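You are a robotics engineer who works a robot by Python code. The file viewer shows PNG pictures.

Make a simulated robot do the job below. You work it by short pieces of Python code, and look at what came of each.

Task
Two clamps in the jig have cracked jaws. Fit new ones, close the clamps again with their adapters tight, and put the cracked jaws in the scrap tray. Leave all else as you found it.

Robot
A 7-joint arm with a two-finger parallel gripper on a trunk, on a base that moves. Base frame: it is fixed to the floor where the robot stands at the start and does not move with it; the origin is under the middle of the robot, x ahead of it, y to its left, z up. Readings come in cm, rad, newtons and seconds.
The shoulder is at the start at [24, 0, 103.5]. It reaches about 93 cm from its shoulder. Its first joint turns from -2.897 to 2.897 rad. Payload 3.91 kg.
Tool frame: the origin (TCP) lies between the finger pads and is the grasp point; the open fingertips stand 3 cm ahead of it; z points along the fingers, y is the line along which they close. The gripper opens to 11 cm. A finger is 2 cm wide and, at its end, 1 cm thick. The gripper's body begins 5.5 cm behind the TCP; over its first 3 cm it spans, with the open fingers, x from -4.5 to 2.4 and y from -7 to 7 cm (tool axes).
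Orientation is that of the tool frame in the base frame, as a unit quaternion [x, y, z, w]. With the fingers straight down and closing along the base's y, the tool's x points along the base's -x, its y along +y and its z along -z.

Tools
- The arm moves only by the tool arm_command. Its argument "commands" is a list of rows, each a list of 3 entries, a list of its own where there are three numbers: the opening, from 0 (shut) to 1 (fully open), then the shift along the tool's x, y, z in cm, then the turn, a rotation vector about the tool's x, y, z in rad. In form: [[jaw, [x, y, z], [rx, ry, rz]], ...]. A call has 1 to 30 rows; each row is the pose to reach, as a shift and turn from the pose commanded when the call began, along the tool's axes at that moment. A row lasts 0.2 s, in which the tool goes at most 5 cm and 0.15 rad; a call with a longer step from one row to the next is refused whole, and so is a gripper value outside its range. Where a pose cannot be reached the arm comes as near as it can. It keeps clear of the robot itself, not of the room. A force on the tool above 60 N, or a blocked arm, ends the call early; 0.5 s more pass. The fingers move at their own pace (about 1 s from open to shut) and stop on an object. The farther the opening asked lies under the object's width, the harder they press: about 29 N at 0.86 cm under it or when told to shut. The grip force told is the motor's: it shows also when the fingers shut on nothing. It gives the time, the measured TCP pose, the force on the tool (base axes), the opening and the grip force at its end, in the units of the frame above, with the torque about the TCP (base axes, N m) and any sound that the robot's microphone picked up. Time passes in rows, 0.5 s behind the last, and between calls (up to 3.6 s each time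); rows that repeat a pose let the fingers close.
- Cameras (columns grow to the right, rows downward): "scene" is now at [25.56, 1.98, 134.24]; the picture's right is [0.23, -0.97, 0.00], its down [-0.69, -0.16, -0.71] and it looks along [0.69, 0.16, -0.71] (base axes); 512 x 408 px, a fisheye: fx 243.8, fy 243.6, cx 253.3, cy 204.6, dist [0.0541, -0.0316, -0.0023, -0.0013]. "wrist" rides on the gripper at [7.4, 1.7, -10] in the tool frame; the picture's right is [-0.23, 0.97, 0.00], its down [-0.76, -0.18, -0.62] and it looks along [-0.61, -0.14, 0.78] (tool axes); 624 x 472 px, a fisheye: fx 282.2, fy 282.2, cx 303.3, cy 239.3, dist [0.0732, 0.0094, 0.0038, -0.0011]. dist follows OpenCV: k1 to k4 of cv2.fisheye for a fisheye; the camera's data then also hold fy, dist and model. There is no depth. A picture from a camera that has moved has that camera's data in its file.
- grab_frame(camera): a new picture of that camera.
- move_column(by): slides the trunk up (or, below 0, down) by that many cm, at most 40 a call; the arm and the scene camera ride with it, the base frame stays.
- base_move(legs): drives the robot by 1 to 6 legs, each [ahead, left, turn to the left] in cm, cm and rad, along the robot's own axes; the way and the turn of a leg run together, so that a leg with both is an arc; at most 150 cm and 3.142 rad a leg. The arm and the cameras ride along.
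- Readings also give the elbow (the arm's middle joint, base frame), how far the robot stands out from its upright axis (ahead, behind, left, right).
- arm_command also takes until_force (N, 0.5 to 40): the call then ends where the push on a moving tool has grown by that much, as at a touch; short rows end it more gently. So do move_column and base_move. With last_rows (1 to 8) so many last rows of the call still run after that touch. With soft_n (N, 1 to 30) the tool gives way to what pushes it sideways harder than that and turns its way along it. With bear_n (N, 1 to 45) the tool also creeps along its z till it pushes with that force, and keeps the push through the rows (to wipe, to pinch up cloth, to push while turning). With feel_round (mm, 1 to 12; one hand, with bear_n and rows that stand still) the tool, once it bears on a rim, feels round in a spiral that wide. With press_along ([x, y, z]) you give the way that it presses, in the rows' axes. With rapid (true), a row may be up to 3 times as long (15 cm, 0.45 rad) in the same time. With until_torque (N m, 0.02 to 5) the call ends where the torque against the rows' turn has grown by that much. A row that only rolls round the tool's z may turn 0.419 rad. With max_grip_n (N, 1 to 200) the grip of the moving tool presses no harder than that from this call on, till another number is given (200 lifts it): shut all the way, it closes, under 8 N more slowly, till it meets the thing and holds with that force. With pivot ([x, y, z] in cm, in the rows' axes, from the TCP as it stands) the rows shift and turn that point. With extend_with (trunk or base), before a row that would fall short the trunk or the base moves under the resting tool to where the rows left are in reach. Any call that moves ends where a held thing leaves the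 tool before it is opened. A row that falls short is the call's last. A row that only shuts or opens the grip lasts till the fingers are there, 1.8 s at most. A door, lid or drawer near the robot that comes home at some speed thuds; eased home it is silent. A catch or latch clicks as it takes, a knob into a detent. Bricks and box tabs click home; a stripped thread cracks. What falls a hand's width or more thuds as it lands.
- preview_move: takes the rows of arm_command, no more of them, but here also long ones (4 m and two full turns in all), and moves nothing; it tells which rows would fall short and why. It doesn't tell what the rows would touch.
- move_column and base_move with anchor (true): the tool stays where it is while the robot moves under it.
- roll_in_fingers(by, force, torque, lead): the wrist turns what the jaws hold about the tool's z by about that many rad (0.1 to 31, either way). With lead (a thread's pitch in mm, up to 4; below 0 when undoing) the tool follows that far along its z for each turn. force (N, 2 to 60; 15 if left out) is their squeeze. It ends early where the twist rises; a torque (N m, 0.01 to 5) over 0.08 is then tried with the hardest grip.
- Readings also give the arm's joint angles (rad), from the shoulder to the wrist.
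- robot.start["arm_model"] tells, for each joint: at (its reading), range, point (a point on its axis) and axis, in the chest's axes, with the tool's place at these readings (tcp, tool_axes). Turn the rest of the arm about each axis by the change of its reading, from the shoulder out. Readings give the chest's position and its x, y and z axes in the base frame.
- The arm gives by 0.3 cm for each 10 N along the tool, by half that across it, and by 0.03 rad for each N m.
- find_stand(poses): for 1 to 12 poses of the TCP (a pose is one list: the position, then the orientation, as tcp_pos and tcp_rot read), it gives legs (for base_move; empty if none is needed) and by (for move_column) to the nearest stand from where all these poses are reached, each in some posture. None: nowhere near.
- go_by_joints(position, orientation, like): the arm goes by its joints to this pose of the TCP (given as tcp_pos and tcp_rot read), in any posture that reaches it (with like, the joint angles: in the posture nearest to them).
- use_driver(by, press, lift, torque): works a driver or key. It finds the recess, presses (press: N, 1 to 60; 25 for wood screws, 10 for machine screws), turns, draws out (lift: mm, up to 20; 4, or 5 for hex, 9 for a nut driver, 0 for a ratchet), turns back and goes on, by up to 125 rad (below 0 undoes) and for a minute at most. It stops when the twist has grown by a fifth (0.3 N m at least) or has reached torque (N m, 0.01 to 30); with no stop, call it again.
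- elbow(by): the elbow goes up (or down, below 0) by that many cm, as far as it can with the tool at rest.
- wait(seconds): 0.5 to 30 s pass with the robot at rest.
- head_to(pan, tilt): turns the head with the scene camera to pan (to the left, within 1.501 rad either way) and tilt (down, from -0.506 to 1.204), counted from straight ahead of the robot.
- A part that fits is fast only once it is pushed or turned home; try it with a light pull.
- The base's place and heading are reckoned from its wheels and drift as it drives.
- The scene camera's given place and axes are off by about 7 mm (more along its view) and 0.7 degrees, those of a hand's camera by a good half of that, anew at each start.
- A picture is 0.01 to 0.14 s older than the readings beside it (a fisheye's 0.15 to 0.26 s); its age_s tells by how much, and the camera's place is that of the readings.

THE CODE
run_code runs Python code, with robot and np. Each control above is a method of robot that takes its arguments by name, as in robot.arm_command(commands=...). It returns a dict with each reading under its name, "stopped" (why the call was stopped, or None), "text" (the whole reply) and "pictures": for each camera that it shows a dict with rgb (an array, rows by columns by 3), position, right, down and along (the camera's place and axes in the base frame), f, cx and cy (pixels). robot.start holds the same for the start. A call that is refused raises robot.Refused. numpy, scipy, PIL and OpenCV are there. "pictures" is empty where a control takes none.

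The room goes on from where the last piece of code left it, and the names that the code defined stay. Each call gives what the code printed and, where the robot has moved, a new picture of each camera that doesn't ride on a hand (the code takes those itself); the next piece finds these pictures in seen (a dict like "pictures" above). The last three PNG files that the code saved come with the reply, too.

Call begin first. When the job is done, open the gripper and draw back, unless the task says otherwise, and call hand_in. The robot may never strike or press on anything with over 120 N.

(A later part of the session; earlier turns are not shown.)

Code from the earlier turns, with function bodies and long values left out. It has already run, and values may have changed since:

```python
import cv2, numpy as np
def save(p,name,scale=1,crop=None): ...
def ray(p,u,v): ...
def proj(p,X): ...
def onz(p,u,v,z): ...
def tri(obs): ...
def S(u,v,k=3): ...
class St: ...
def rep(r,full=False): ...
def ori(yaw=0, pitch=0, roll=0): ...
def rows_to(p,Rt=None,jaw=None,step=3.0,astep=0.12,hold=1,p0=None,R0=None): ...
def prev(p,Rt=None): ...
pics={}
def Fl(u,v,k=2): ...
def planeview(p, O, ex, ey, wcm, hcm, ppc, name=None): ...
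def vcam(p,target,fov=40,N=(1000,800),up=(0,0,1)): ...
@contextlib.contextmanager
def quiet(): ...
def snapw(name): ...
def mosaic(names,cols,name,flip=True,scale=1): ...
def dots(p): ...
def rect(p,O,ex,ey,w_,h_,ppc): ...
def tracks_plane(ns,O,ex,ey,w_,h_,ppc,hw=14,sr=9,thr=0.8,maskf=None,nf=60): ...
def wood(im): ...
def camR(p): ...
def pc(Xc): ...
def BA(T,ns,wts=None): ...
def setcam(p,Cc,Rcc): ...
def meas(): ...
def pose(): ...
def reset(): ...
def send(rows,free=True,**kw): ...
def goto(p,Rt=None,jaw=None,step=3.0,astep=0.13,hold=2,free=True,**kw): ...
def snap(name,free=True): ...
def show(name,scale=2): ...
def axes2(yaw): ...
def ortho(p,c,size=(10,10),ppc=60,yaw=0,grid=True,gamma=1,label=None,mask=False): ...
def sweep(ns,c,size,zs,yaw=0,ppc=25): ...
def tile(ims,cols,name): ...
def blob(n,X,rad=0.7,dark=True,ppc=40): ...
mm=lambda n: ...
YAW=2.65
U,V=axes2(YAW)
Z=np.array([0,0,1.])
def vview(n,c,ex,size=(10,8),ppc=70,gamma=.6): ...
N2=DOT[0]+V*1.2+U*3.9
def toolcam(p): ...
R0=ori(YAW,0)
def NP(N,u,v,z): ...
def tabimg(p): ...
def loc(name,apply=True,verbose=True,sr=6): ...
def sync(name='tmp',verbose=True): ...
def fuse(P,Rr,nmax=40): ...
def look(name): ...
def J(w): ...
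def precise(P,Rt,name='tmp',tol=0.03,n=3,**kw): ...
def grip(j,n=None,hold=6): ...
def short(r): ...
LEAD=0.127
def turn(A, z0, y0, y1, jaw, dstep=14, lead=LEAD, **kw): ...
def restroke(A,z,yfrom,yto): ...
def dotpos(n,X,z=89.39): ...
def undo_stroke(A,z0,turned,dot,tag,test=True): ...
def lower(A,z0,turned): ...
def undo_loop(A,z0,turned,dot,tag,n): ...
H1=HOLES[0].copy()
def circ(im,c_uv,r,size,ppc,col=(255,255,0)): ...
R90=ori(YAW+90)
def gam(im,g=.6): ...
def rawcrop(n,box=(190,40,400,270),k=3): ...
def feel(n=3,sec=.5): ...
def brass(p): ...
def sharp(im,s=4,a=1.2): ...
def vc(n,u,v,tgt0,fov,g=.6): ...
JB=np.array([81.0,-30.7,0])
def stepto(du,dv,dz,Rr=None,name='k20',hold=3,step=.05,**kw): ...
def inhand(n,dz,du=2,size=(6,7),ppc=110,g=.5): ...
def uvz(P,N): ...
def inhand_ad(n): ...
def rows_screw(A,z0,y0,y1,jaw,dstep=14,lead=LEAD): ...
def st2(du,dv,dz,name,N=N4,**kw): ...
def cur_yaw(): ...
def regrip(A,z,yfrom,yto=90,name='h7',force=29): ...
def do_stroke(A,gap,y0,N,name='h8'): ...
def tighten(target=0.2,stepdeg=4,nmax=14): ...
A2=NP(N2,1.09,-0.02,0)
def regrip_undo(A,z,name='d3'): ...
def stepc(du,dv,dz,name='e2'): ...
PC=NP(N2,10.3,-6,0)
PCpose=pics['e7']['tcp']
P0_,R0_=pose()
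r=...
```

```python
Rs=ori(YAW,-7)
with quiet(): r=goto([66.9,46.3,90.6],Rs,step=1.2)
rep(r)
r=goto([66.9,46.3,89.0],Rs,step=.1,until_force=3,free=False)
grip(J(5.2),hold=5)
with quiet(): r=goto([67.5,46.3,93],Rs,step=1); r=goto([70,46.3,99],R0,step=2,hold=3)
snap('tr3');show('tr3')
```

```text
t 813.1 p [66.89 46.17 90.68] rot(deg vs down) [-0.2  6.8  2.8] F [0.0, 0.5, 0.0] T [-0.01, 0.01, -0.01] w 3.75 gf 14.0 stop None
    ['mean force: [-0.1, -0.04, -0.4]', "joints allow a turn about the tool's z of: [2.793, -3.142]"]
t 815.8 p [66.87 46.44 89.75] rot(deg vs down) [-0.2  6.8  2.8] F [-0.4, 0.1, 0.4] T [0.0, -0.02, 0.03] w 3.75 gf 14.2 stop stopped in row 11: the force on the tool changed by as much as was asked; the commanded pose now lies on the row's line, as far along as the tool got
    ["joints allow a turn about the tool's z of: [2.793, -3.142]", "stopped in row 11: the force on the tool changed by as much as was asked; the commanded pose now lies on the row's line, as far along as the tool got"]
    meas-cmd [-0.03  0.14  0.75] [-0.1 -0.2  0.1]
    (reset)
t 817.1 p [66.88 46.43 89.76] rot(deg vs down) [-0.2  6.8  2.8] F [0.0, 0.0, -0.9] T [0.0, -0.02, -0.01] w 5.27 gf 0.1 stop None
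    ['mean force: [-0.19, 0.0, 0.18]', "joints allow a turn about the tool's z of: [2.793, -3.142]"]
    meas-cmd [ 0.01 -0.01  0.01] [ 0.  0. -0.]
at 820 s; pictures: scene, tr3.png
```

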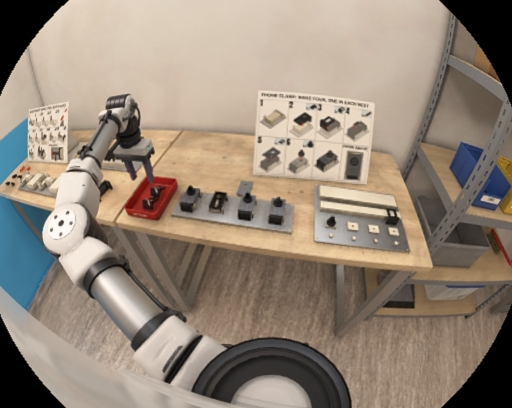

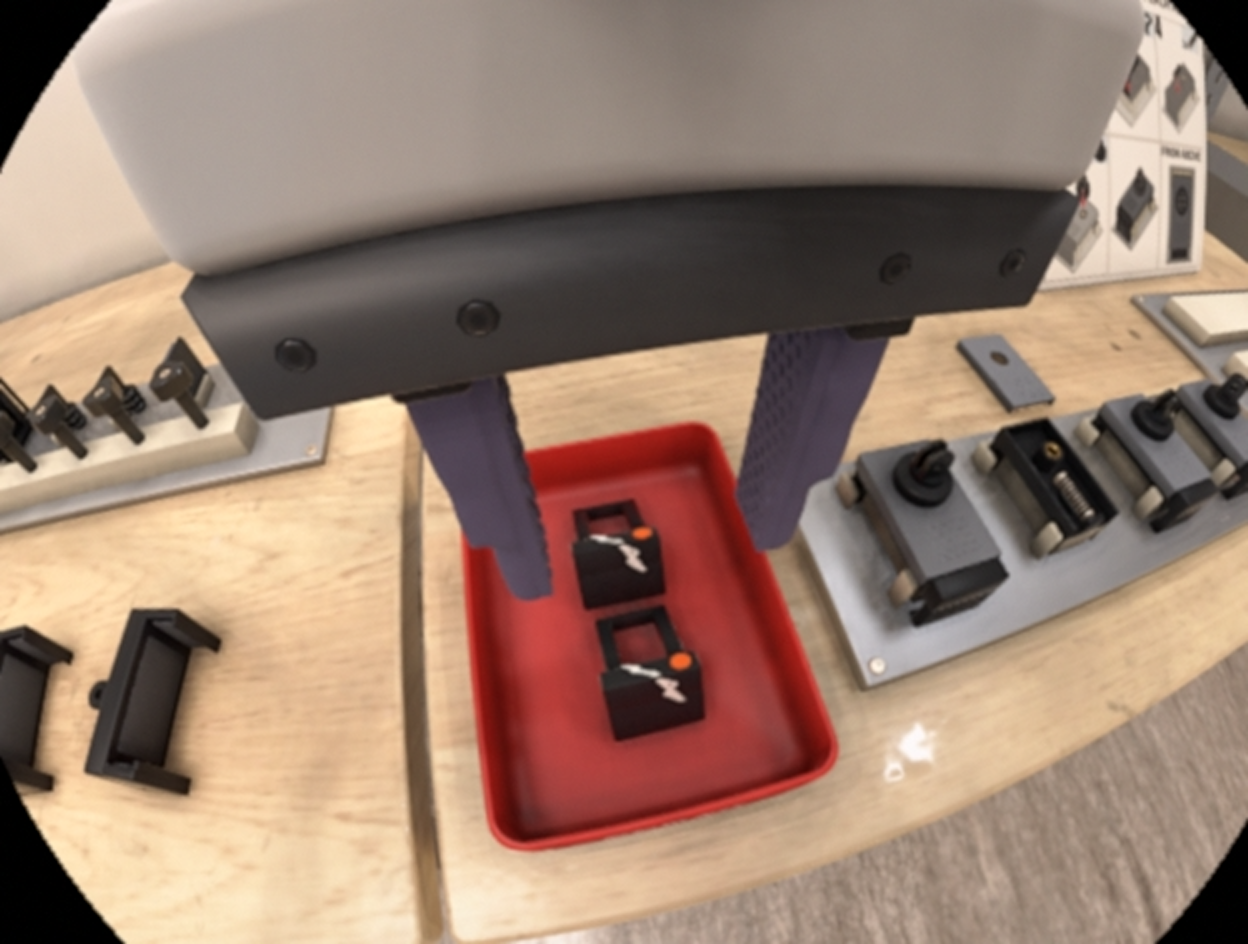

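```python
with quiet():
    goto(NP(N2,3,-1.5,99),ori(YAW,-4),step=4,jaw=J(8))
    goto(NP(N2,4,-1.5,96.2),ori(YAW,-8),hold=3)
sync('e10')
with quiet():
    goto(NP(N2,2,-3,100),R0)
    goto(NP(JB,2,4,99),R0,step=4)
    r=goto(NP(JB,2,-0.5,97),R0,hold=3)
rep(r);sync('N0')
with quiet():
    r=goto(NP(JB,-2.85,0.1,94.0),R0,jaw=J(5.0),hold=3)
rep(r);sync('N1')
tile([ortho('e10',N2+Z*89.1-U*.5,(6,9),90,YAW,gamma=.5)]+[ortho(n,JB+Z*88.85,(6,9),90,YAW,gamma=.5) for n in ['N0','N1']],3,'m1.png')
```

```text
sync e10 loc-belief [-0.21 -0.14  0.05] [-0.02 -0.07 -0.15]
t 828.2 p [ 83.17 -31.24  97.  ] rot(deg vs down) [0.1 0.2 3. ] F [0.2, -0.4, -0.7] T [-0.02, -0.02, 0.01] w 7.96 gf 0.0 stop None
    ['mean force: [0.07, -0.35, 0.17]', "joints allow a turn about the tool's z of: [3.84, -2.094]"]
sync N0 loc-belief [ 0.14  0.02 -0.05] [0.15 0.15 0.31]
t 829.7 p [ 78.36 -30.66  93.94] rot(deg vs down) [-0.2 -0.2  2.5] F [0.2, 0.4, 0.1] T [-0.02, 0.0, 0.0] w 5.46 gf 0.1 stop None
    ['mean force: [-0.2, 0.02, -0.42]', "joints allow a turn about the tool's z of: [4.189, -1.92]"]
sync N1 loc-belief [ 0.18  0.14 -0.01] [-0.21 -0.14 -0.13]
at 830 s; pictures: scene, m1.png
```

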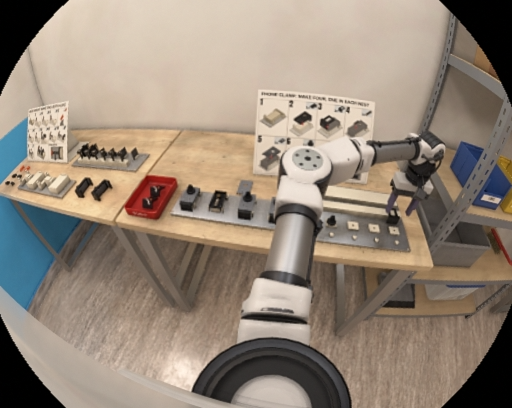

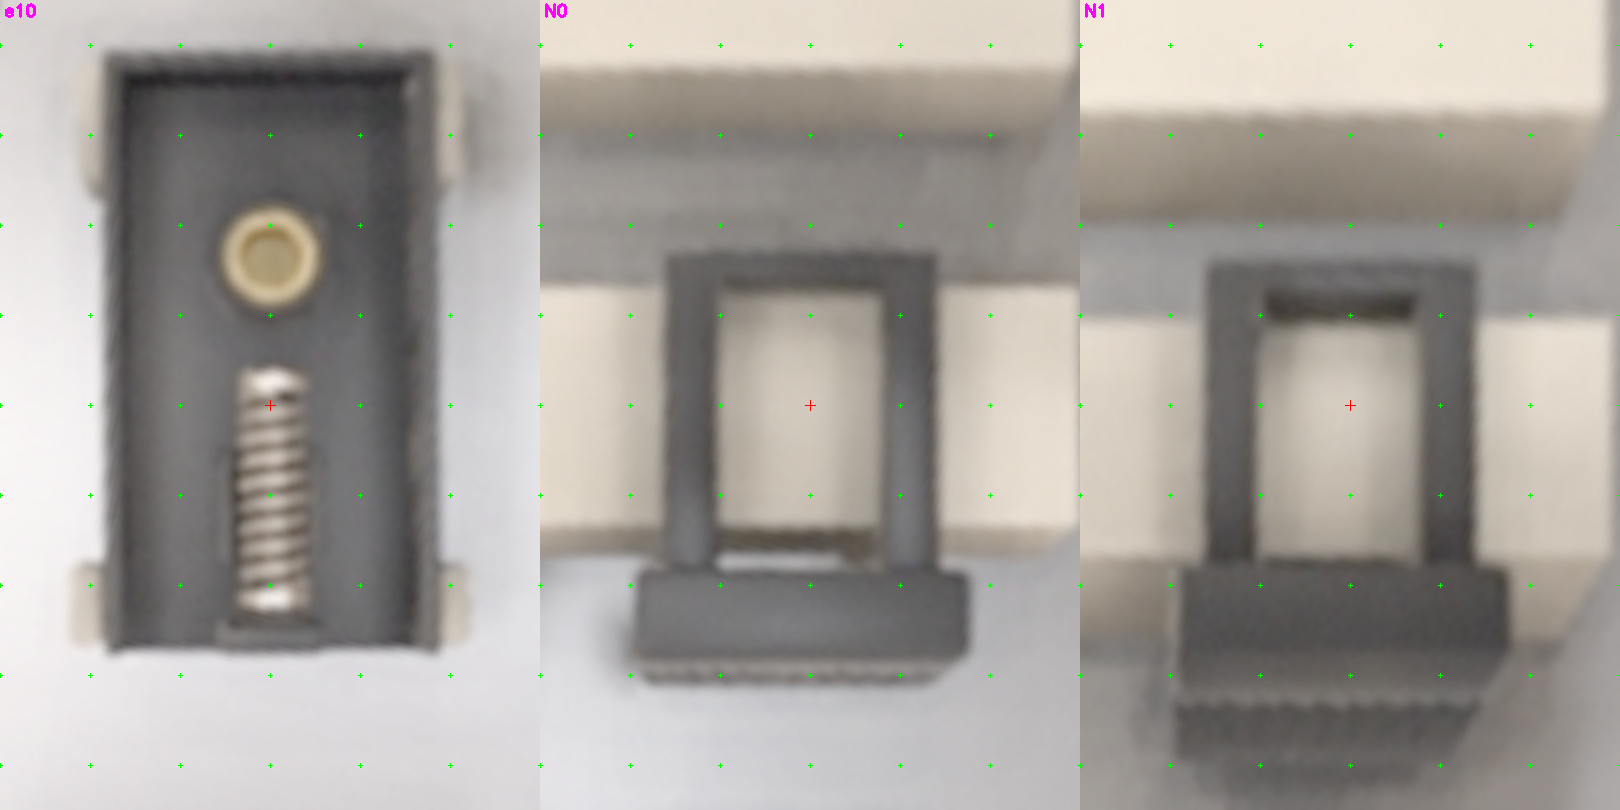

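```python
with quiet(): goto(NP(JB,-2.96,0.08,90.8),R0,step=.8,hold=3)
sync('N2')
with quiet(): goto(NP(JB,-2.96,0.08,90.0),R0,step=.2,hold=3)
r=grip(0,20)
look('N3');print(uvz(pics['N3']['tcp'][0],JB))
with quiet():
    goto(pose()[0]+Z*1,step=.25,free=False)
    goto(pose()[0]+Z*8,step=1.5)
    goto(NP(N2,-4.7,-6,99),R0,step=4)
    goto(NP(N2,-4.7,-0.02,98),R0)
    goto(NP(N2,-4.7,-0.02,95.0),R0,step=1,hold=3)
sync('N4')
tile([inhand('n4',-1.45),inhand('N4',-1.45)],2,'m1.png')
```

```text
sync N2 loc-belief [-0.07 -0.07  0.03] [ 0.35 -0.12 -0.13]
t 836.0 p [ 77.98 -30.7   89.97] rot(deg vs down) [-0.3  0.3  2.5] F [0.3, 0.3, 0.0] T [-0.02, -0.02, -0.03] w 3.75 gf 19.3 stop None
    ['mean force: [-0.15, 0.0, -0.15]', "joints allow a turn about the tool's z of: [4.189, -1.745]"]
    meas-cmd [-0.06  0.06 -0.03] [-0.3  0.3 -0.1]
loc N3 41 dP [-0.04 -0.01  0.02] dR [ 0.06 -0.06 -0.04] sd [0.019 0.014 0.027] P [ 78.04 -30.68  90.02] rot [-0.26  0.3   2.51]
[-2.96  0.16 90.02]
sync N4 loc-belief [ 0.02 -0.01 -0.24] [-0.3   0.3  -0.06]
at 845 s; pictures: scene, m1.png
```

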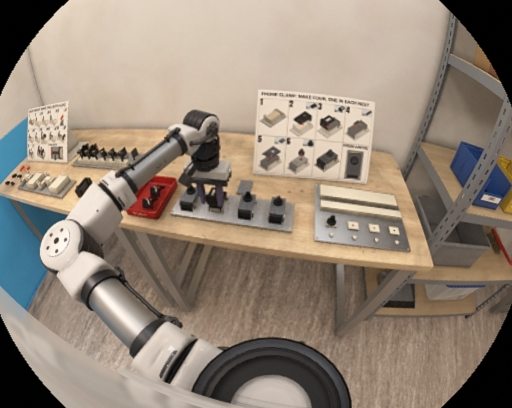

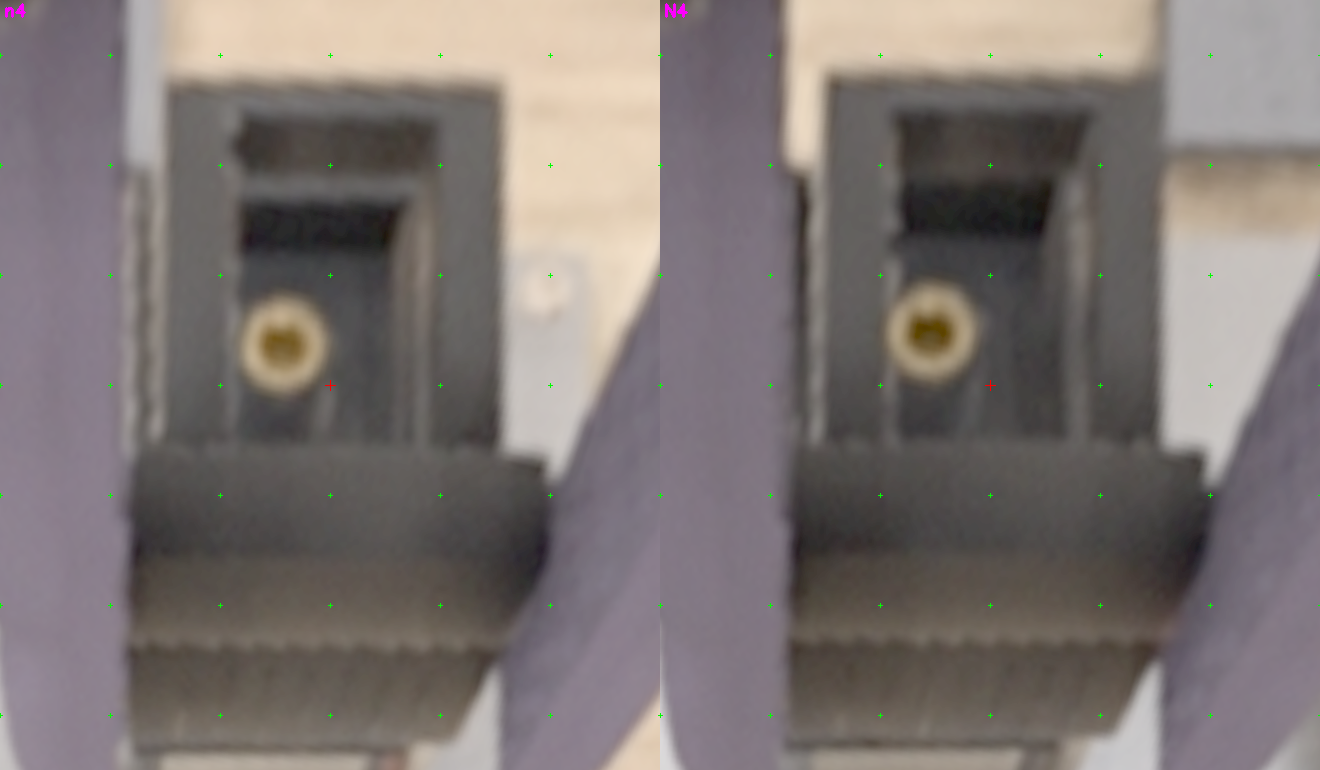

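```python
def servo(N,u,v,zs,Rt,name,fmax=2.0,gain=.6,cor=None,rot=True):
    cor=np.zeros(3) if cor is None else cor
    for z in zs:
        with quiet():
            r=goto(NP(N,u,v,z)+cor,Rt,step=.06,astep=.008,hold=3,free=False);o=look(name)
        P,Rr=pics[name]['tcp'];e=NP(N,u,v,z)-P;F=r['mean force']
        print(z,'at',uvz(P,N),'rot',np.degrees((Rr*Rt.inv()).as_rotvec()).round(2),'F',F,'T',r['torque'],r.get('heard'),r['stopped'])
        if np.linalg.norm(F)>fmax or r['stopped']: break
        if np.linalg.norm(F)<1: cor[:2]+=gain*np.clip(e[:2],-.12,.12)
    return cor
Rj=ori(YAW+.2)
with quiet(): goto(NP(N2,-4.75,0,92.5),Rj,step=.7,hold=3)
sync('N5')
cor=servo(N2,-4.59,0.0,[92.1,91.85,91.7],Rj,'N6')
save(ortho('N6',N2+Z*90.2-U*1.5,(6,7),110,YAW,gamma=.5),'m1.png')
```

```text
sync N5 loc-belief [-0.05  0.09  0.1 ] [-0.18 -0.15  0.21]
92.1 at [-4.67 -0.01 92.16] rot [ 0.3  -0.03  0.21] F [0.3, 0.01, -0.17] T [0.02, -0.01, 0.0] None None
91.85 at [-4.46 -0.07 91.84] rot [ 0.3  -0.02  0.23] F [0.06, 0.02, 0.04] T [-0.01, 0.01, 0.01] None None
91.7 at [-4.61  0.02 91.77] rot [ 0.31 -0.03  0.21] F [-0.09, -0.16, -0.22] T [-0.02, 0.03, -0.03] None None
at 852 s; pictures: scene, m1.png
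```

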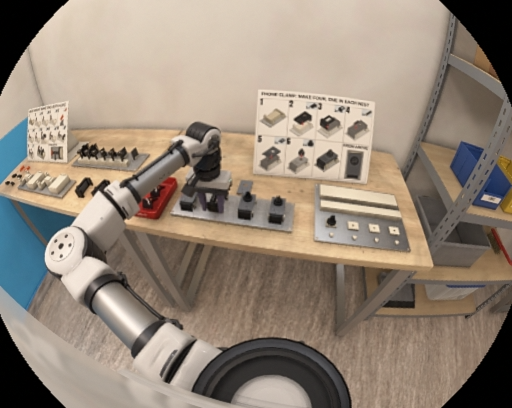

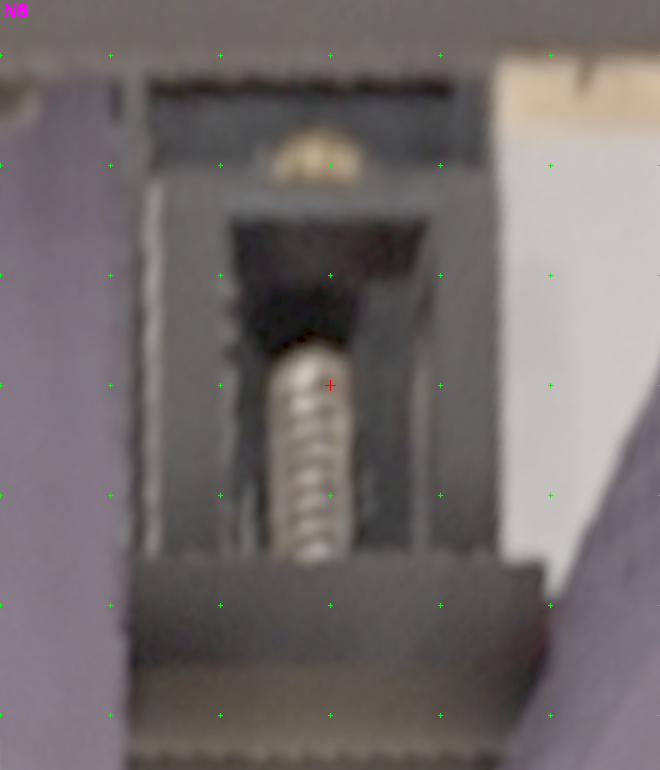

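```python
cor=servo(N2,-4.59,-0.02,[91.55,91.4,91.25,91.1,90.95,90.8,90.65,90.5,90.38,90.28,90.2],Rj,'N7',cor=cor,gain=.35)
tile([ortho(n,N2+Z*89.1-U*1.5,(6,7),110,YAW,gamma=.5) for n in ['G2','N7']],2,'m1.png')
```

```text
91.55 at [-4.51  0.04 91.56] rot [ 0.32 -0.03  0.22] F [0.17, 0.24, -0.27] T [-0.02, 0.01, 0.02] None None
91.4 at [-4.61  0.03 91.41] rot [ 0.3  -0.04  0.22] F [-0.01, -0.1, 0.32] T [0.0, 0.03, 0.01] None None
91.25 at [-4.58 -0.07 91.19] rot [ 0.32 -0.03  0.21] F [-0.18, -0.03, -0.06] T [-0.01, 0.02, -0.01] None None
91.1 at [-4.58 -0.07 91.09] rot [ 0.3  -0.06  0.22] F [0.07, -0.2, 0.12] T [-0.01, -0.02, -0.02] None None
90.95 at [-4.6   0.04 90.99] rot [ 0.3  -0.06  0.22] F [0.25, 0.28, 0.25] T [0.02, -0.03, 0.01] None None
90.8 at [-4.68  0.01 90.81] rot [ 0.3  -0.03  0.22] F [-0.25, 0.39, -0.13] T [0.0, 0.02, 0.02] None None
90.65 at [-4.58  0.03 90.71] rot [ 0.31 -0.05  0.22] F [-0.17, 0.06, 0.08] T [0.0, 0.02, -0.01] None None
90.5 at [-4.66 -0.09 90.61] rot [ 0.31 -0.03  0.22] F [0.27, -0.01, 0.21] T [0.01, 0.01, 0.02] None None
90.38 at [-4.6  -0.07 90.45] rot [ 0.3  -0.01  0.21] F [-0.11, 0.17, -0.12] T [0.03, -0.04, 0.01] None None
90.28 at [-4.61 -0.07 90.42] rot [ 0.29 -0.05  0.23] F [0.27, 0.44, 2.2] T [-0.03, 0.02, -0.01] None None
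at 865 s; pictures: scene, m1.png
```

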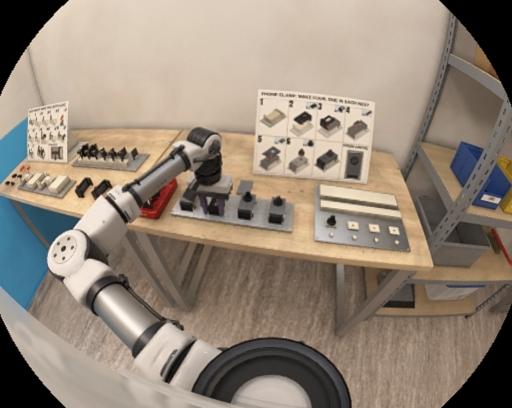

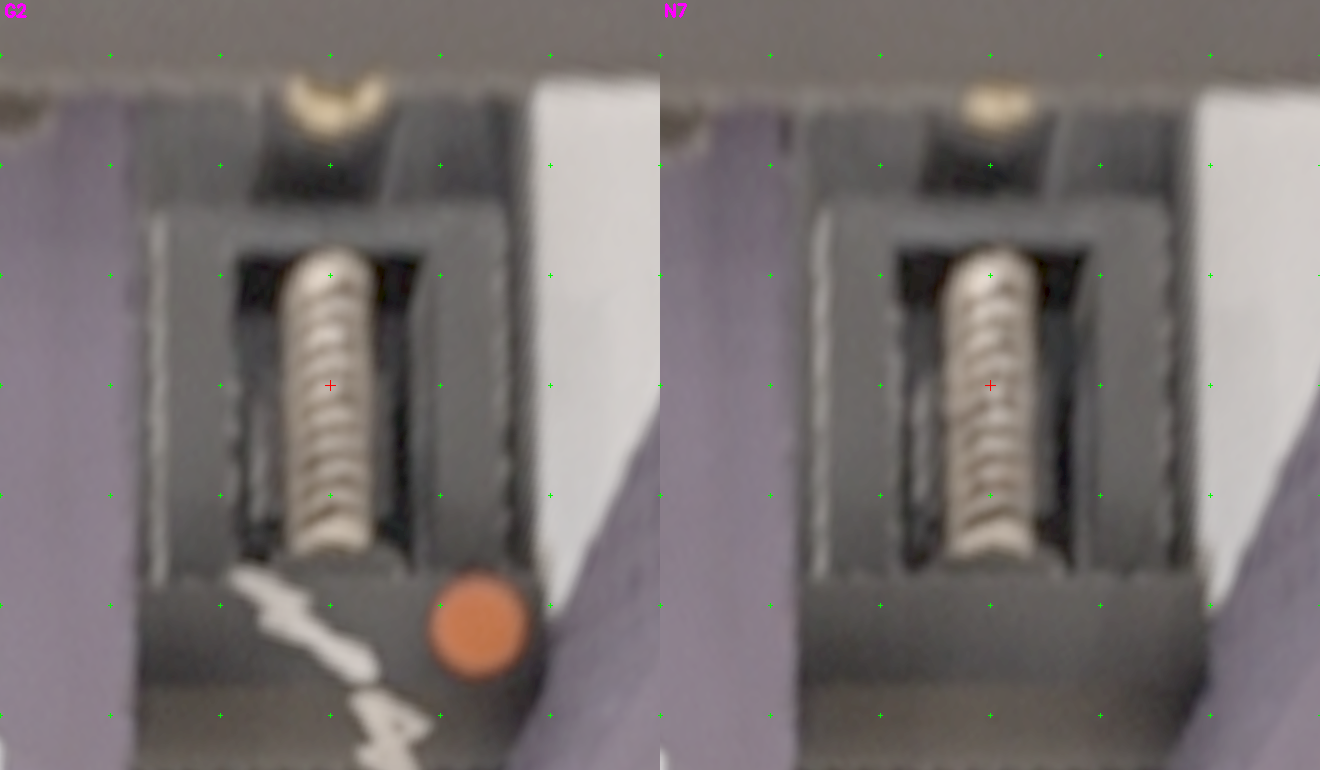

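```python
with quiet():
    grip(J(5.0),hold=4)
    goto(pose()[0]+Z*6,R0,step=.8)
    goto(NP(N2,4,-1.5,96.4),ori(YAW,-8),jaw=J(8),hold=3)
sync('e11')
Pc=PCpose[0]
with quiet():
    goto(np.array([Pc[0],Pc[1],97]),R0,jaw=J(5.6))
    goto(np.array([Pc[0],Pc[1],90.5]),R0,step=1.5,hold=3)
sync('M0')
with quiet(): goto(np.array([Pc[0],Pc[1],88.25]),R0,step=.5,hold=3)
r=grip(0,25)
with quiet():
    look('M2')
    goto(pose()[0]+Z*1,step=.3,free=False)
    goto(pose()[0]+Z*7.5,R0,step=1.5)
    goto(NP(N2,7,0,97),R0)
    goto(NP(N2,0,0,97),R0)
    goto(NP(N2,0,0,94.2),R0,step=1,hold=3)
sync('M3')
dz2=85.05+0.83-pics['M2']['tcp'][0][2];print(dz2)
tile([inhand('M3',dz2,0,(6,9),90,.7),ortho('e11',N2+Z*89.39,(6,9),90,YAW,gamma=.5),ortho('e8',N2+Z*89.39,(6,9),90,YAW,gamma=.5)],3,'m1.png')
```

```text
sync e11 loc-belief [-0.09 -0.08  0.17] [ 0.43 -0.07  0.05]
sync M0 loc-belief [ 0.17 -0.05 -0.21] [-0.15  0.07  0.04]
t 876.9 p [84.14 18.18 88.21] rot(deg vs down) [-0.2  0.1  2.6] F [-0.3, -0.7, -0.2] T [-0.04, 0.03, 0.0] w 4.16 gf 22.4 stop None
    ['mean force: [0.12, 0.07, 0.07]', "joints allow a turn about the tool's z of: [3.316, -2.618]"]
    meas-cmd [-0.13  0.01 -0.04] [-0.2  0.1 -0. ]
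sync M3 loc-belief [-0.07  0.05 -0.01] [-0.14  0.13  0.05]
-2.3880541365994787
at 883 s; pictures: scene, m1.png
```

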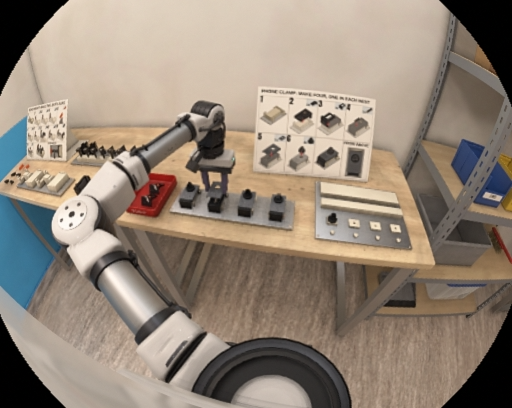

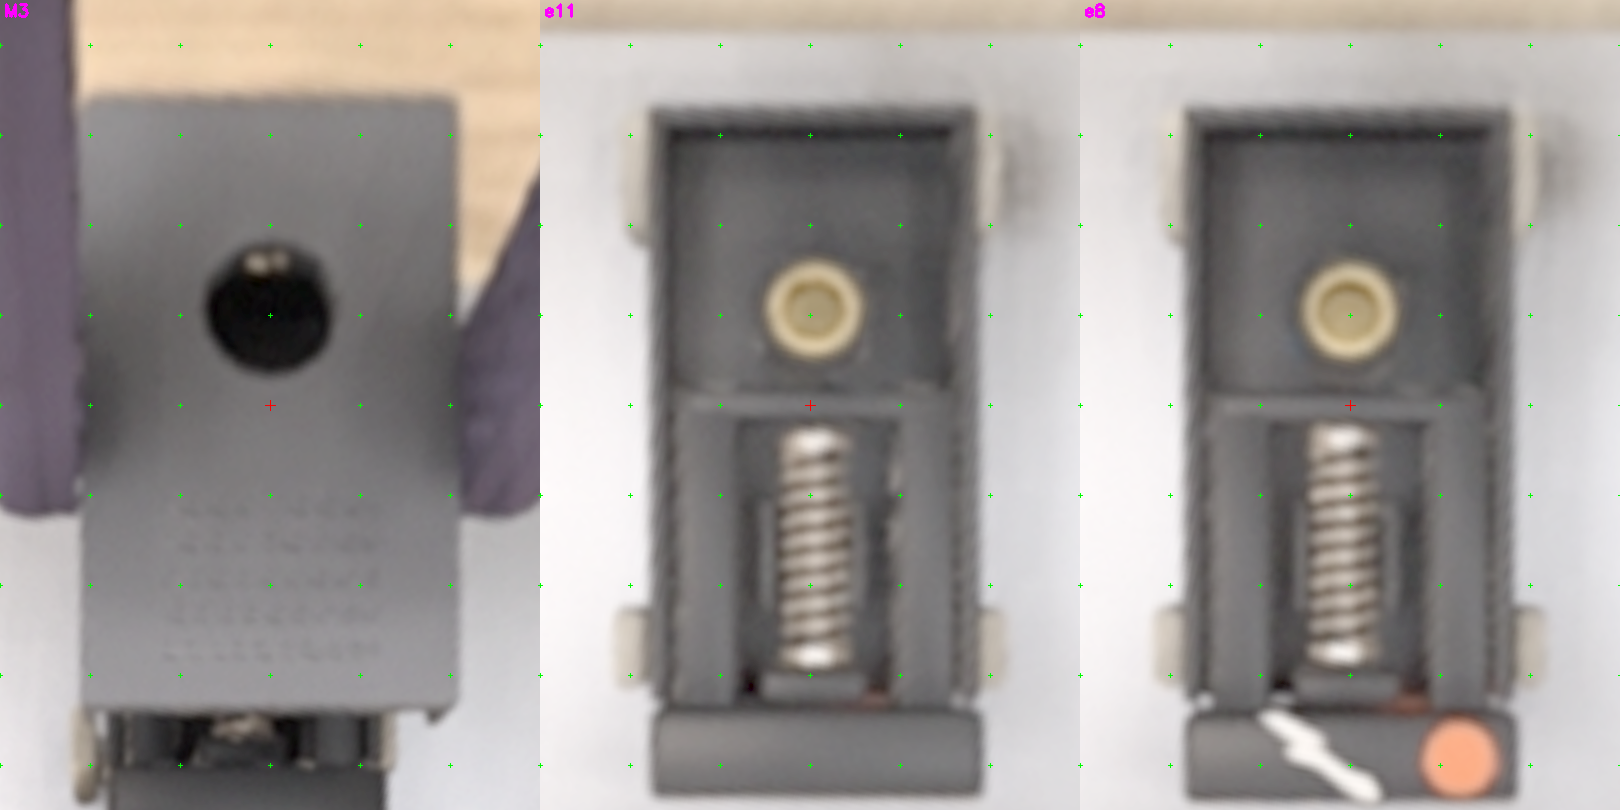

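```python
with quiet(): goto(NP(N2,0.04,-0.05,93.1),R0,step=.3,hold=3)
sync('M4')
cor=servo(N2,0.04,-0.05,[92.8,92.6,92.42,92.25,92.1,91.97,91.85,91.73,91.62,91.52],R0,'M5',gain=.35,fmax=2.5)
save(rawcrop('M5'),'m1.png')
```

```text
sync M4 loc-belief [ 0.03 -0.07  0.04] [-0.16  0.08  0.03]
92.8 at [ 0.03 -0.01 92.82] rot [ 0.23 -0.12 -0.01] F [-0.15, -0.09, 0.27] T [0.04, 0.03, -0.01] None None
92.6 at [ 0.03 -0.01 92.72] rot [ 0.25 -0.1  -0.01] F [-0.12, 0.21, -0.2] T [0.04, 0.01, 0.01] None None
92.42 at [ 0.03 -0.02 92.51] rot [ 0.25 -0.12 -0.01] F [0.27, 0.24, -0.23] T [0.03, -0.01, 0.03] None None
92.25 at [ 0.01 -0.01 92.27] rot [ 0.24 -0.09 -0.  ] F [0.03, 0.1, -0.09] T [0.0, -0.02, -0.04] None None
92.1 at [ 0.02  0.07 92.07] rot [ 0.24 -0.11 -0.  ] F [-0.12, -0.42, -0.45] T [0.01, 0.04, 0.01] None None
91.97 at [ 0.04 -0.03 91.97] rot [ 0.25 -0.1  -0.01] F [0.16, 0.13, 0.0] T [-0.04, -0.01, -0.01] None None
91.85 at [ 0.03 -0.03 91.86] rot [ 0.25 -0.14 -0.  ] F [0.12, -0.1, -0.36] T [0.01, 0.0, 0.02] None None
91.73 at [ 0.03 -0.04 91.78] rot [ 0.23 -0.09 -0.01] F [0.23, 0.25, 0.45] T [-0.02, 0.05, 0.0] None None
91.62 at [ 0.02 -0.04 91.77] rot [ 0.2  -0.11 -0.01] F [0.26, 0.14, 2.53] T [-0.01, 0.04, -0.01] None None
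at 897 s; pictures: scene, m1.png
```

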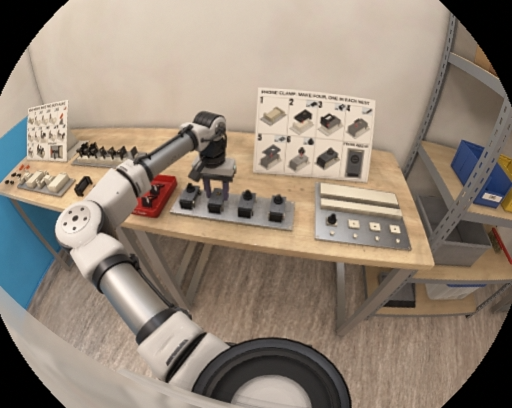

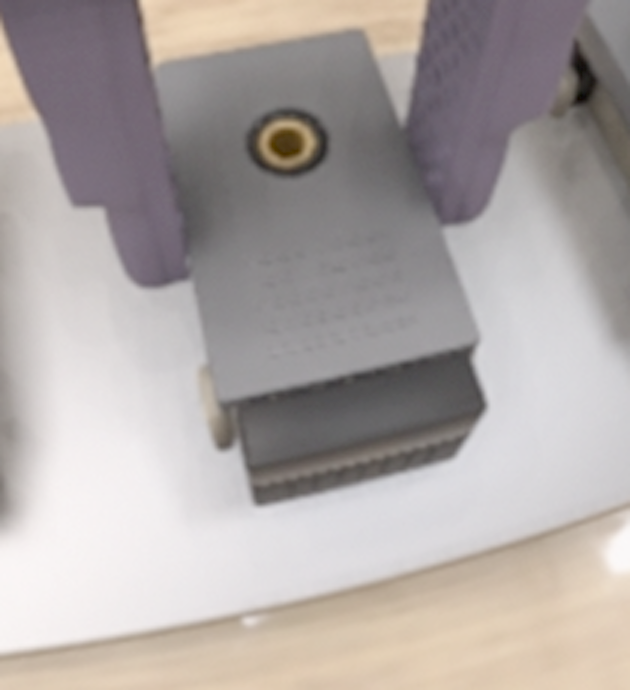

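```python
P0_,R0_=pose()
for dz in (-.15,-.28,0.1,.3,.5):
    r=stepc(0,0,dz,'M6')
```

```text
(0, 0, -0.15) d [-0.05  0.12  0.15] rot [ 0.2 -0.1 -0. ] F [0.26, 0.95, 6.45] T [-0.05, 0.03, -0.02] snap None w 4.16
      brass [303.18 221.86] []
(0, 0, -0.28) d [-0.06  0.12  0.15] rot [ 0.2 -0.2 -0. ] F [0.31, 0.36, 8.37] T [-0.06, 0.04, -0.03] None None w 4.16
      brass [303.18 221.87] []
(0, 0, 0.1) d [-0.03  0.12  0.16] rot [ 0.2  0.  -0. ] F [-2.09, 0.23, 2.33] T [-0.05, 0.08, -0.01] None None w 4.16
      brass [303.19 221.84] []
(0, 0, 0.3) d [-0.05  0.1   0.31] rot [ 0.4 -0.1 -0. ] F [-0.81, 2.31, -0.86] T [0.11, 0.07, -0.05] None None w 4.16
      brass [303.48 221.68] []
(0, 0, 0.5) d [-0.05  0.11  0.48] rot [ 0.3 -0.1 -0. ] F [-0.2, 0.09, -0.19] T [0.01, 0.01, 0.01] None None w 4.16
      brass [303.23 221.85] []
at 907 s; pictures: scene
```

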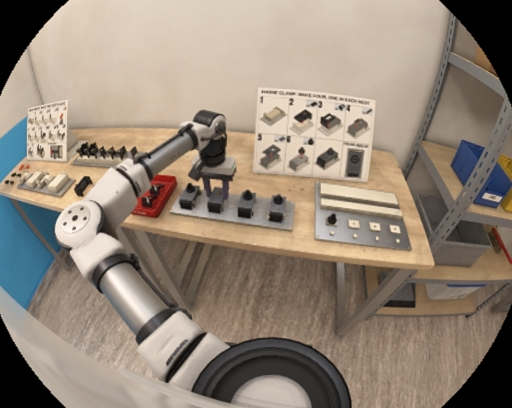

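```python
r=stepc(0,0,0.02,'M6')
with quiet():
    grip(J(5.6),hold=4)
    goto(NP(N2,0,0,96),R0,step=.8)
    goto(NP(N2,2.5,-1,96.5),R0,hold=3)
sync('M7')
with quiet():
    goto(NP(N2,1,-2,99),R0,jaw=J(4.0))
    goto(H1+Z*99,R90,step=4)
    goto(H1+Z*95,R90,hold=3)
sync('h0')
with quiet(): goto(H1+Z*91.5,R90,step=1,hold=3)
sync('h1')
with quiet(): r=goto(H1+Z*89.75,R90,step=.4,hold=3)
look('h2')
r=grip(0,25)
Rm20=ori(YAW-20)
with quiet():
    goto(pose()[0]+Z*1,step=.2,free=False)
    goto(pose()[0]+Z*8,step=1.5)
    goto(A2+Z*98.5,Rm20,step=4)
    goto(A2+Z*94.3,Rm20,step=1,hold=3)
sync('H3')
def inhand_ad2(n):
    return [circ(inhand(n,-dz,0,(4,4),110,.6),(0,0),1.37,(4,4),110) for dz in (2.5,3.1)]
tile(inhand_ad2('a8')+inhand_ad2('H3'),4,'m1.png')
save(ortho('M7',N2+Z*89.39-U*.5,(6,9),90,YAW,gamma=.6),'m2.png')
```

```text
(0, 0, 0.02) d [-0.06  0.11  0.15] rot [ 0.2 -0.1 -0. ] F [0.61, 0.1, 2.54] T [-0.05, 0.05, 0.02] None None w 4.16
      brass [303.23 221.82] []
sync M7 loc-belief [-0.14  0.03  0.09] [ 0.21 -0.07  0.01]
sync h0 loc-belief [-0.04  0.1  -0.1 ] [-0.02  0.04 -0.2 ]
sync h1 loc-belief [-0.11 -0.   -0.11] [-0.    0.03 -0.17]
loc h2 15 dP [-0.05 -0.07 -0.  ] dR [-0.04  0.12  0.08] sd [0.018 0.016 0.022] P [ 74.13 -10.6   89.86] rot [ 0.03  0.05 92.92]
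t 924.4 p [ 74.22 -10.55  89.91] rot(deg vs down) [ 0.1 -0.  92.8] F [0.1, 0.0, -0.4] T [-0.01, 0.0, -0.01] w 2.68 gf 22.9 stop None
    ['mean force: [-0.25, -0.02, -0.12]', "joints allow a turn about the tool's z of: [5.585, -0.349]"]
    meas-cmd [ 0.18 -0.03  0.16] [0.1 0.1 0.1]
sync H3 loc-belief [ 0.01 -0.14  0.14] [ 0.31  0.05 -0.03]
at 933 s; pictures: scene, m1.png, m2.png
```

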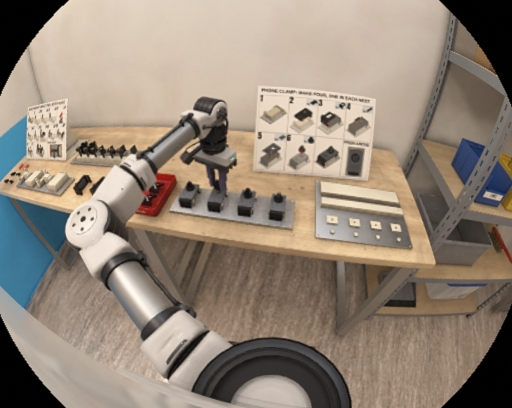

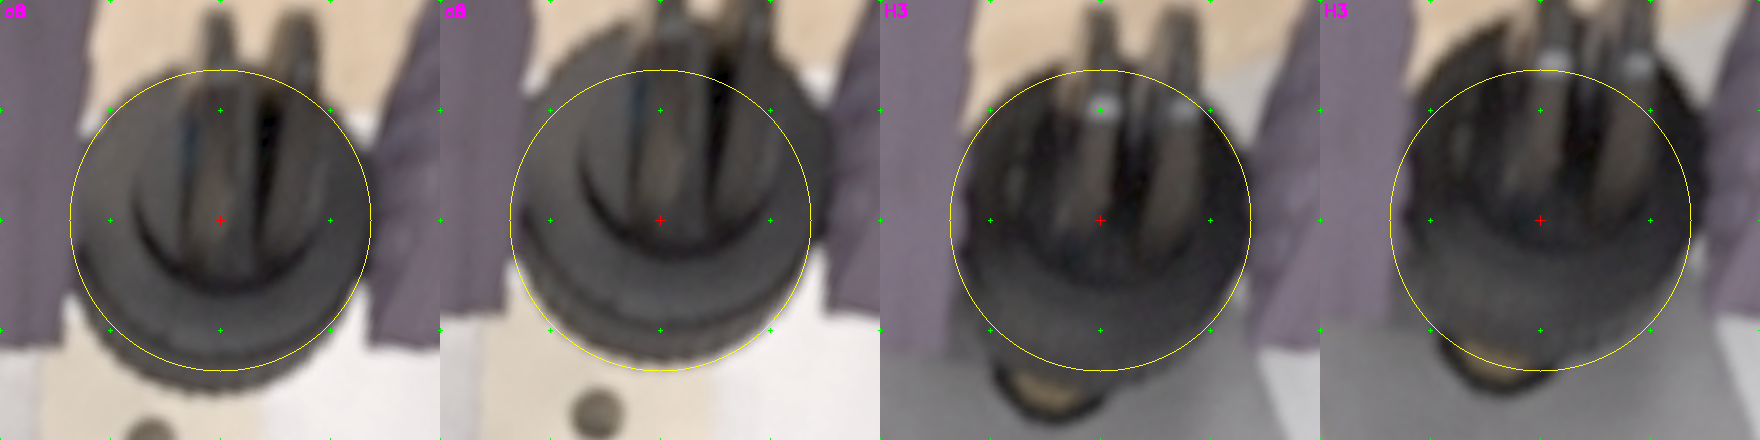

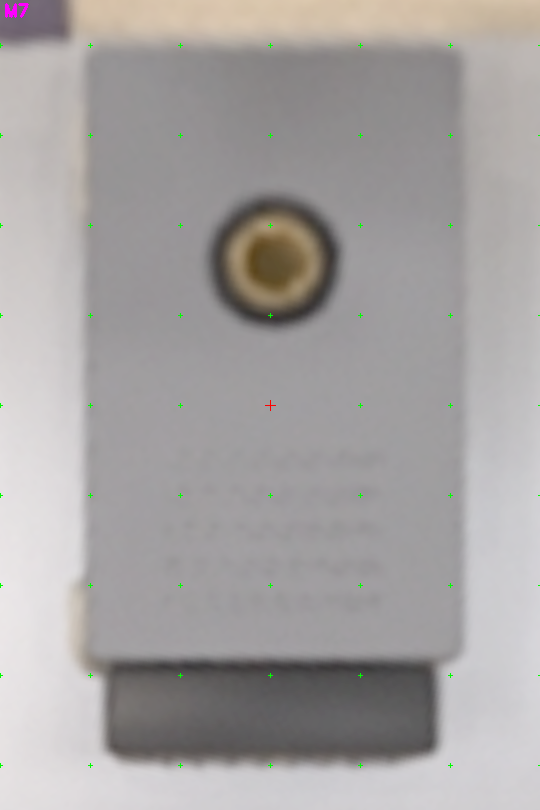

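```python
A2=NP(N2,1.10,-0.05,0);OFF=np.array([-0.12,0,0.])
T0=A2-Rm20.apply(OFF);u_,v_,_=uvz(T0,N2);print(u_,v_)
cor=servo(N2,u_,v_,[93.8,93.55,93.35,93.2,93.05,92.93,92.82,92.72],Rm20,'H5',gain=.35,fmax=1.8)
```

```text
0.99 -0.01
93.8 at [ 1.06  0.04 93.78] rot [-0.15 -0.09 -0.02] F [0.2, 0.25, -0.25] T [0.01, 0.04, 0.03] None None
93.55 at [ 0.99  0.03 93.55] rot [-0.12 -0.08 -0.01] F [0.1, -0.19, 0.08] T [0.02, -0.01, 0.01] None None
93.35 at [ 0.99  0.04 93.33] rot [-0.13 -0.06 -0.02] F [-0.26, -0.08, 0.21] T [0.04, 0.02, -0.01] None None
93.2 at [ 0.9   0.02 93.17] rot [-0.14 -0.06 -0.03] F [-0.02, 0.02, -0.01] T [0.03, 0.03, -0.03] None None
93.05 at [ 0.99  0.04 93.07] rot [-0.14 -0.08 -0.02] F [0.14, 0.39, -0.2] T [0.01, -0.03, 0.03] None None
92.93 at [ 1.   -0.03 92.97] rot [-0.07 -0.01 -0.03] F [-0.45, 0.79, -0.1] T [0.05, 0.02, 0.02] None None
92.82 at [ 1.03 -0.01 92.95] rot [-0.22  0.14 -0.02] F [-2.28, -0.52, 2.69] T [-0.06, 0.1, -0.04] None None
at 944 s; pictures: scene
```

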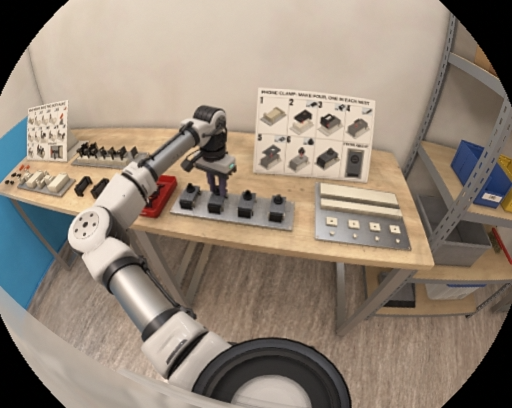

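```python
A2c=A2+cor-U*.02
z=92.80;y=-20
for i in range(4):
    r=turn(A2c,z,y,y-35,0,dstep=8);z-=LEAD*35/360;y-=35
    with quiet(): look('H6')
    P,Rr=pics['H6']['tcp'];print('   yaw',y,uvz(P,N2),np.degrees((Rr*ori(YAW+y).inv()).as_rotvec()).round(2))
    if abs(r['torque'][2])>.12 or np.linalg.norm(r['mean force'])>7: break
save(vcam(pics['H6'],A2+Z*90,45,(900,700))['rgb'],'m1.png')
```

```text
t 945.6 p [74.62, 23.91, 92.83] F [0.08, 0.36, 2.6] T [-0.04, 0.03, 0.05] w 2.68 gf 22.5 stop None []
   yaw -55 [ 0.99  0.02 92.92] [-0.35 -0.28  0.37]
t 947.1 p [74.66, 23.95, 92.8] F [0.57, 0.36, 4.66] T [-0.02, 0.14, 0.03] w 2.68 gf 22.3 stop None []
   yaw -90 [ 1.06  0.07 92.92] [-0.45 -0.23  0.35]
t 948.6 p [74.69, 23.91, 92.95] F [0.68, -0.27, 2.66] T [-0.01, 0.1, 0.0] w 2.68 gf 23.2 stop None []
   yaw -125 [ 1.11  0.06 92.9 ] [-0.31 -0.05  0.4 ]
t 950.1 p [74.75, 23.89, 92.87] F [0.38, 0.7, 3.1] T [0.01, -0.01, 0.0] w 2.68 gf 22.9 stop None []
   yaw -160 [ 1.15 -0.01 92.88] [ 0.02 -0.14  0.39]
at 950 s; pictures: scene, m1.png
```

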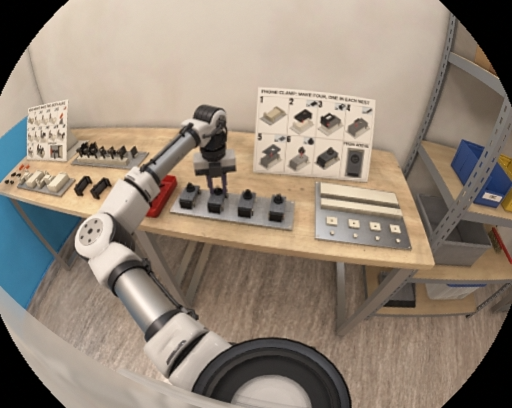

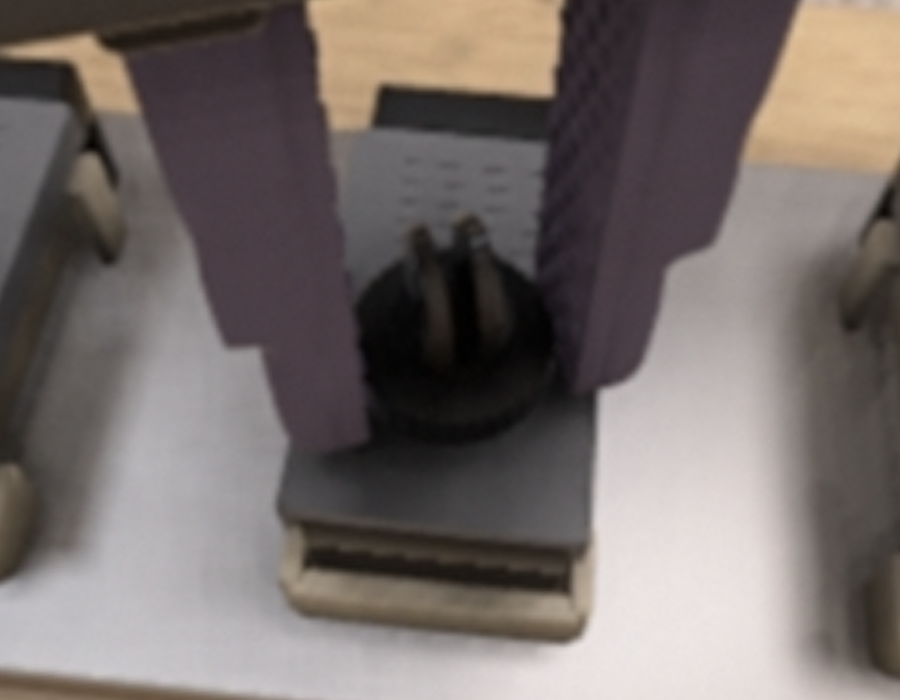

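```python
OFF=np.zeros(3);A2=NP(N2,1.08,-0.03,0)
gap=0.30;y=-160;done=140
for i in range(5):
    r,y,gap=do_stroke(A2,gap,y,N2);done+=90-y
    print('done',done,'gap',gap)
    if r['stopped']: break
save(vcam(pics['h8'],A2+Z*90,45,(900,700))['rgb'],'m1.png')
```

```text
t 958.0 p [74.89, 23.87, 92.85] F [-0.53, -0.03, -0.13] T [0.03, 0.01, -0.03] w 2.64 gf 29.1 stop None []
t 960.7 p [74.7, 23.92, 92.83] F [0.4, -1.44, -0.14] T [-0.03, -0.01, 0.02] w 2.64 gf 28.5 stop None []
t 963.4 p [74.73, 23.88, 92.79] F [-2.89, 0.32, 0.25] T [0.04, 0.2, 0.02] w 2.64 gf 29.3 stop None []
   yaw -90.1 [ 1.11  0.02 92.83]
done 320.0571399792226 gap 0.23647984228510757
t 970.7 p [74.63, 23.85, 92.77] F [-0.25, 0.05, 0.14] T [0.02, -0.01, 0.0] w 2.63 gf 28.5 stop None []
t 973.4 p [74.74, 23.76, 92.72] F [0.11, -0.01, 0.17] T [-0.01, 0.03, 0.04] w 2.63 gf 28.7 stop None []
t 976.1 p [74.69, 23.8, 92.71] F [-0.14, -2.27, 0.47] T [-0.11, 0.05, 0.0] w 2.63 gf 29.1 stop None []
   yaw -90.1 [ 1.1   0.02 92.76]
done 500.1140263230164 gap 0.1729597740471581
t 983.4 p [74.72, 23.86, 92.56] F [-0.06, -0.23, 0.24] T [-0.01, 0.03, 0.0] w 2.61 gf 28.8 stop None []
t 986.2 p [74.72, 23.85, 92.59] F [-0.2, -0.13, 0.28] T [-0.01, 0.01, -0.01] w 2.61 gf 29.0 stop None []
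t 988.8 p [74.72, 23.81, 92.57] F [-0.1, 0.33, 0.29] T [0.01, 0.03, -0.02] w 2.61 gf 29.1 stop None []
   yaw -89.9 [ 1.12 -0.04 92.67]
done 680.0093346433556 gap 0.10949670694526065
t 995.6 p [74.74, 23.85, 92.61] F [-0.31, -0.24, 0.17] T [0.03, -0.03, -0.01] w 2.65 gf 29.1 stop None []
t 998.3 p [74.71, 23.82, 92.57] F [-0.48, -0.01, -0.32] T [0.07, 0.01, 0.02] w 2.65 gf 28.8 stop None []
t 1001.0 p [74.87, 23.81, 92.58] F [-1.24, -0.09, 2.21] T [-0.03, 0.03, 0.03] w 2.65 gf 28.7 stop None []
   yaw -90.1 [ 1.11 -0.04 92.64]
done 860.0662921415594 gap 0.04597661360561654
t 1009.2 p [74.81, 23.82, 92.56] F [-0.35, -0.22, 0.09] T [0.01, -0.01, -0.02] w 2.65 gf 29.5 stop None []
t 1011.9 p [74.77, 23.81, 92.55] F [0.02, -0.11, -0.39] T [0.0, 0.01, 0.0] w 2.66 gf 28.7 stop None []
t 1015.0 p [74.79, 23.76, 92.52] F [-2.31, 0.72, 2.17] T [-0.03, 0.25, 0.0] w 2.66 gf 28.4 stop None []
   yaw -89.7 [ 1.1   0.01 92.52]
done 1039.7991421162685 gap 0
at 1015 s; pictures: scene, m1.png
```

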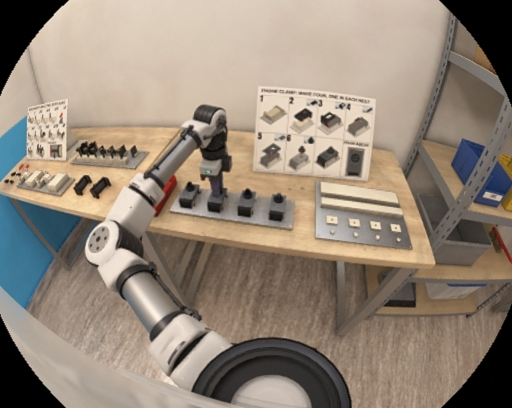

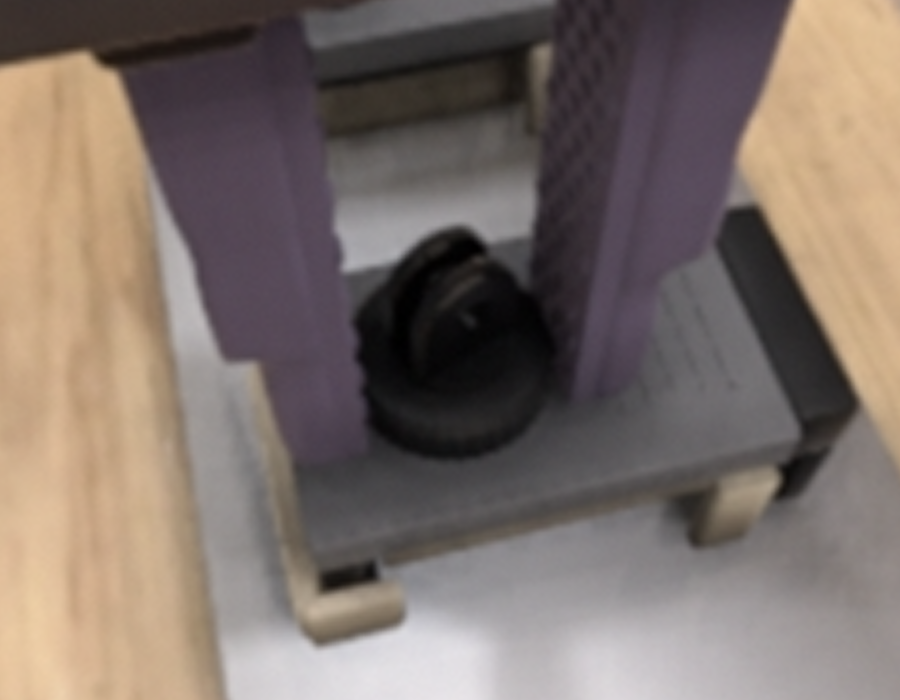

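```python
with quiet():
    grip(J(4.0),hold=3)
    goto(A2+Z*97,ori(YAW-90),step=1)
    goto(NP(N2,5.5,-1.8,97),ori(YAW,-8),jaw=J(8),hold=3)
sync('H11')
save(ortho('H11',A2+Z*91.5,(5,5),120,YAW,gamma=.5),'m1.png')
```

```text
sync H11 loc-belief [ 0.09  0.11 -0.12] [-0.01  0.17  0.22]
at 1021 s; pictures: scene, m1.png
```

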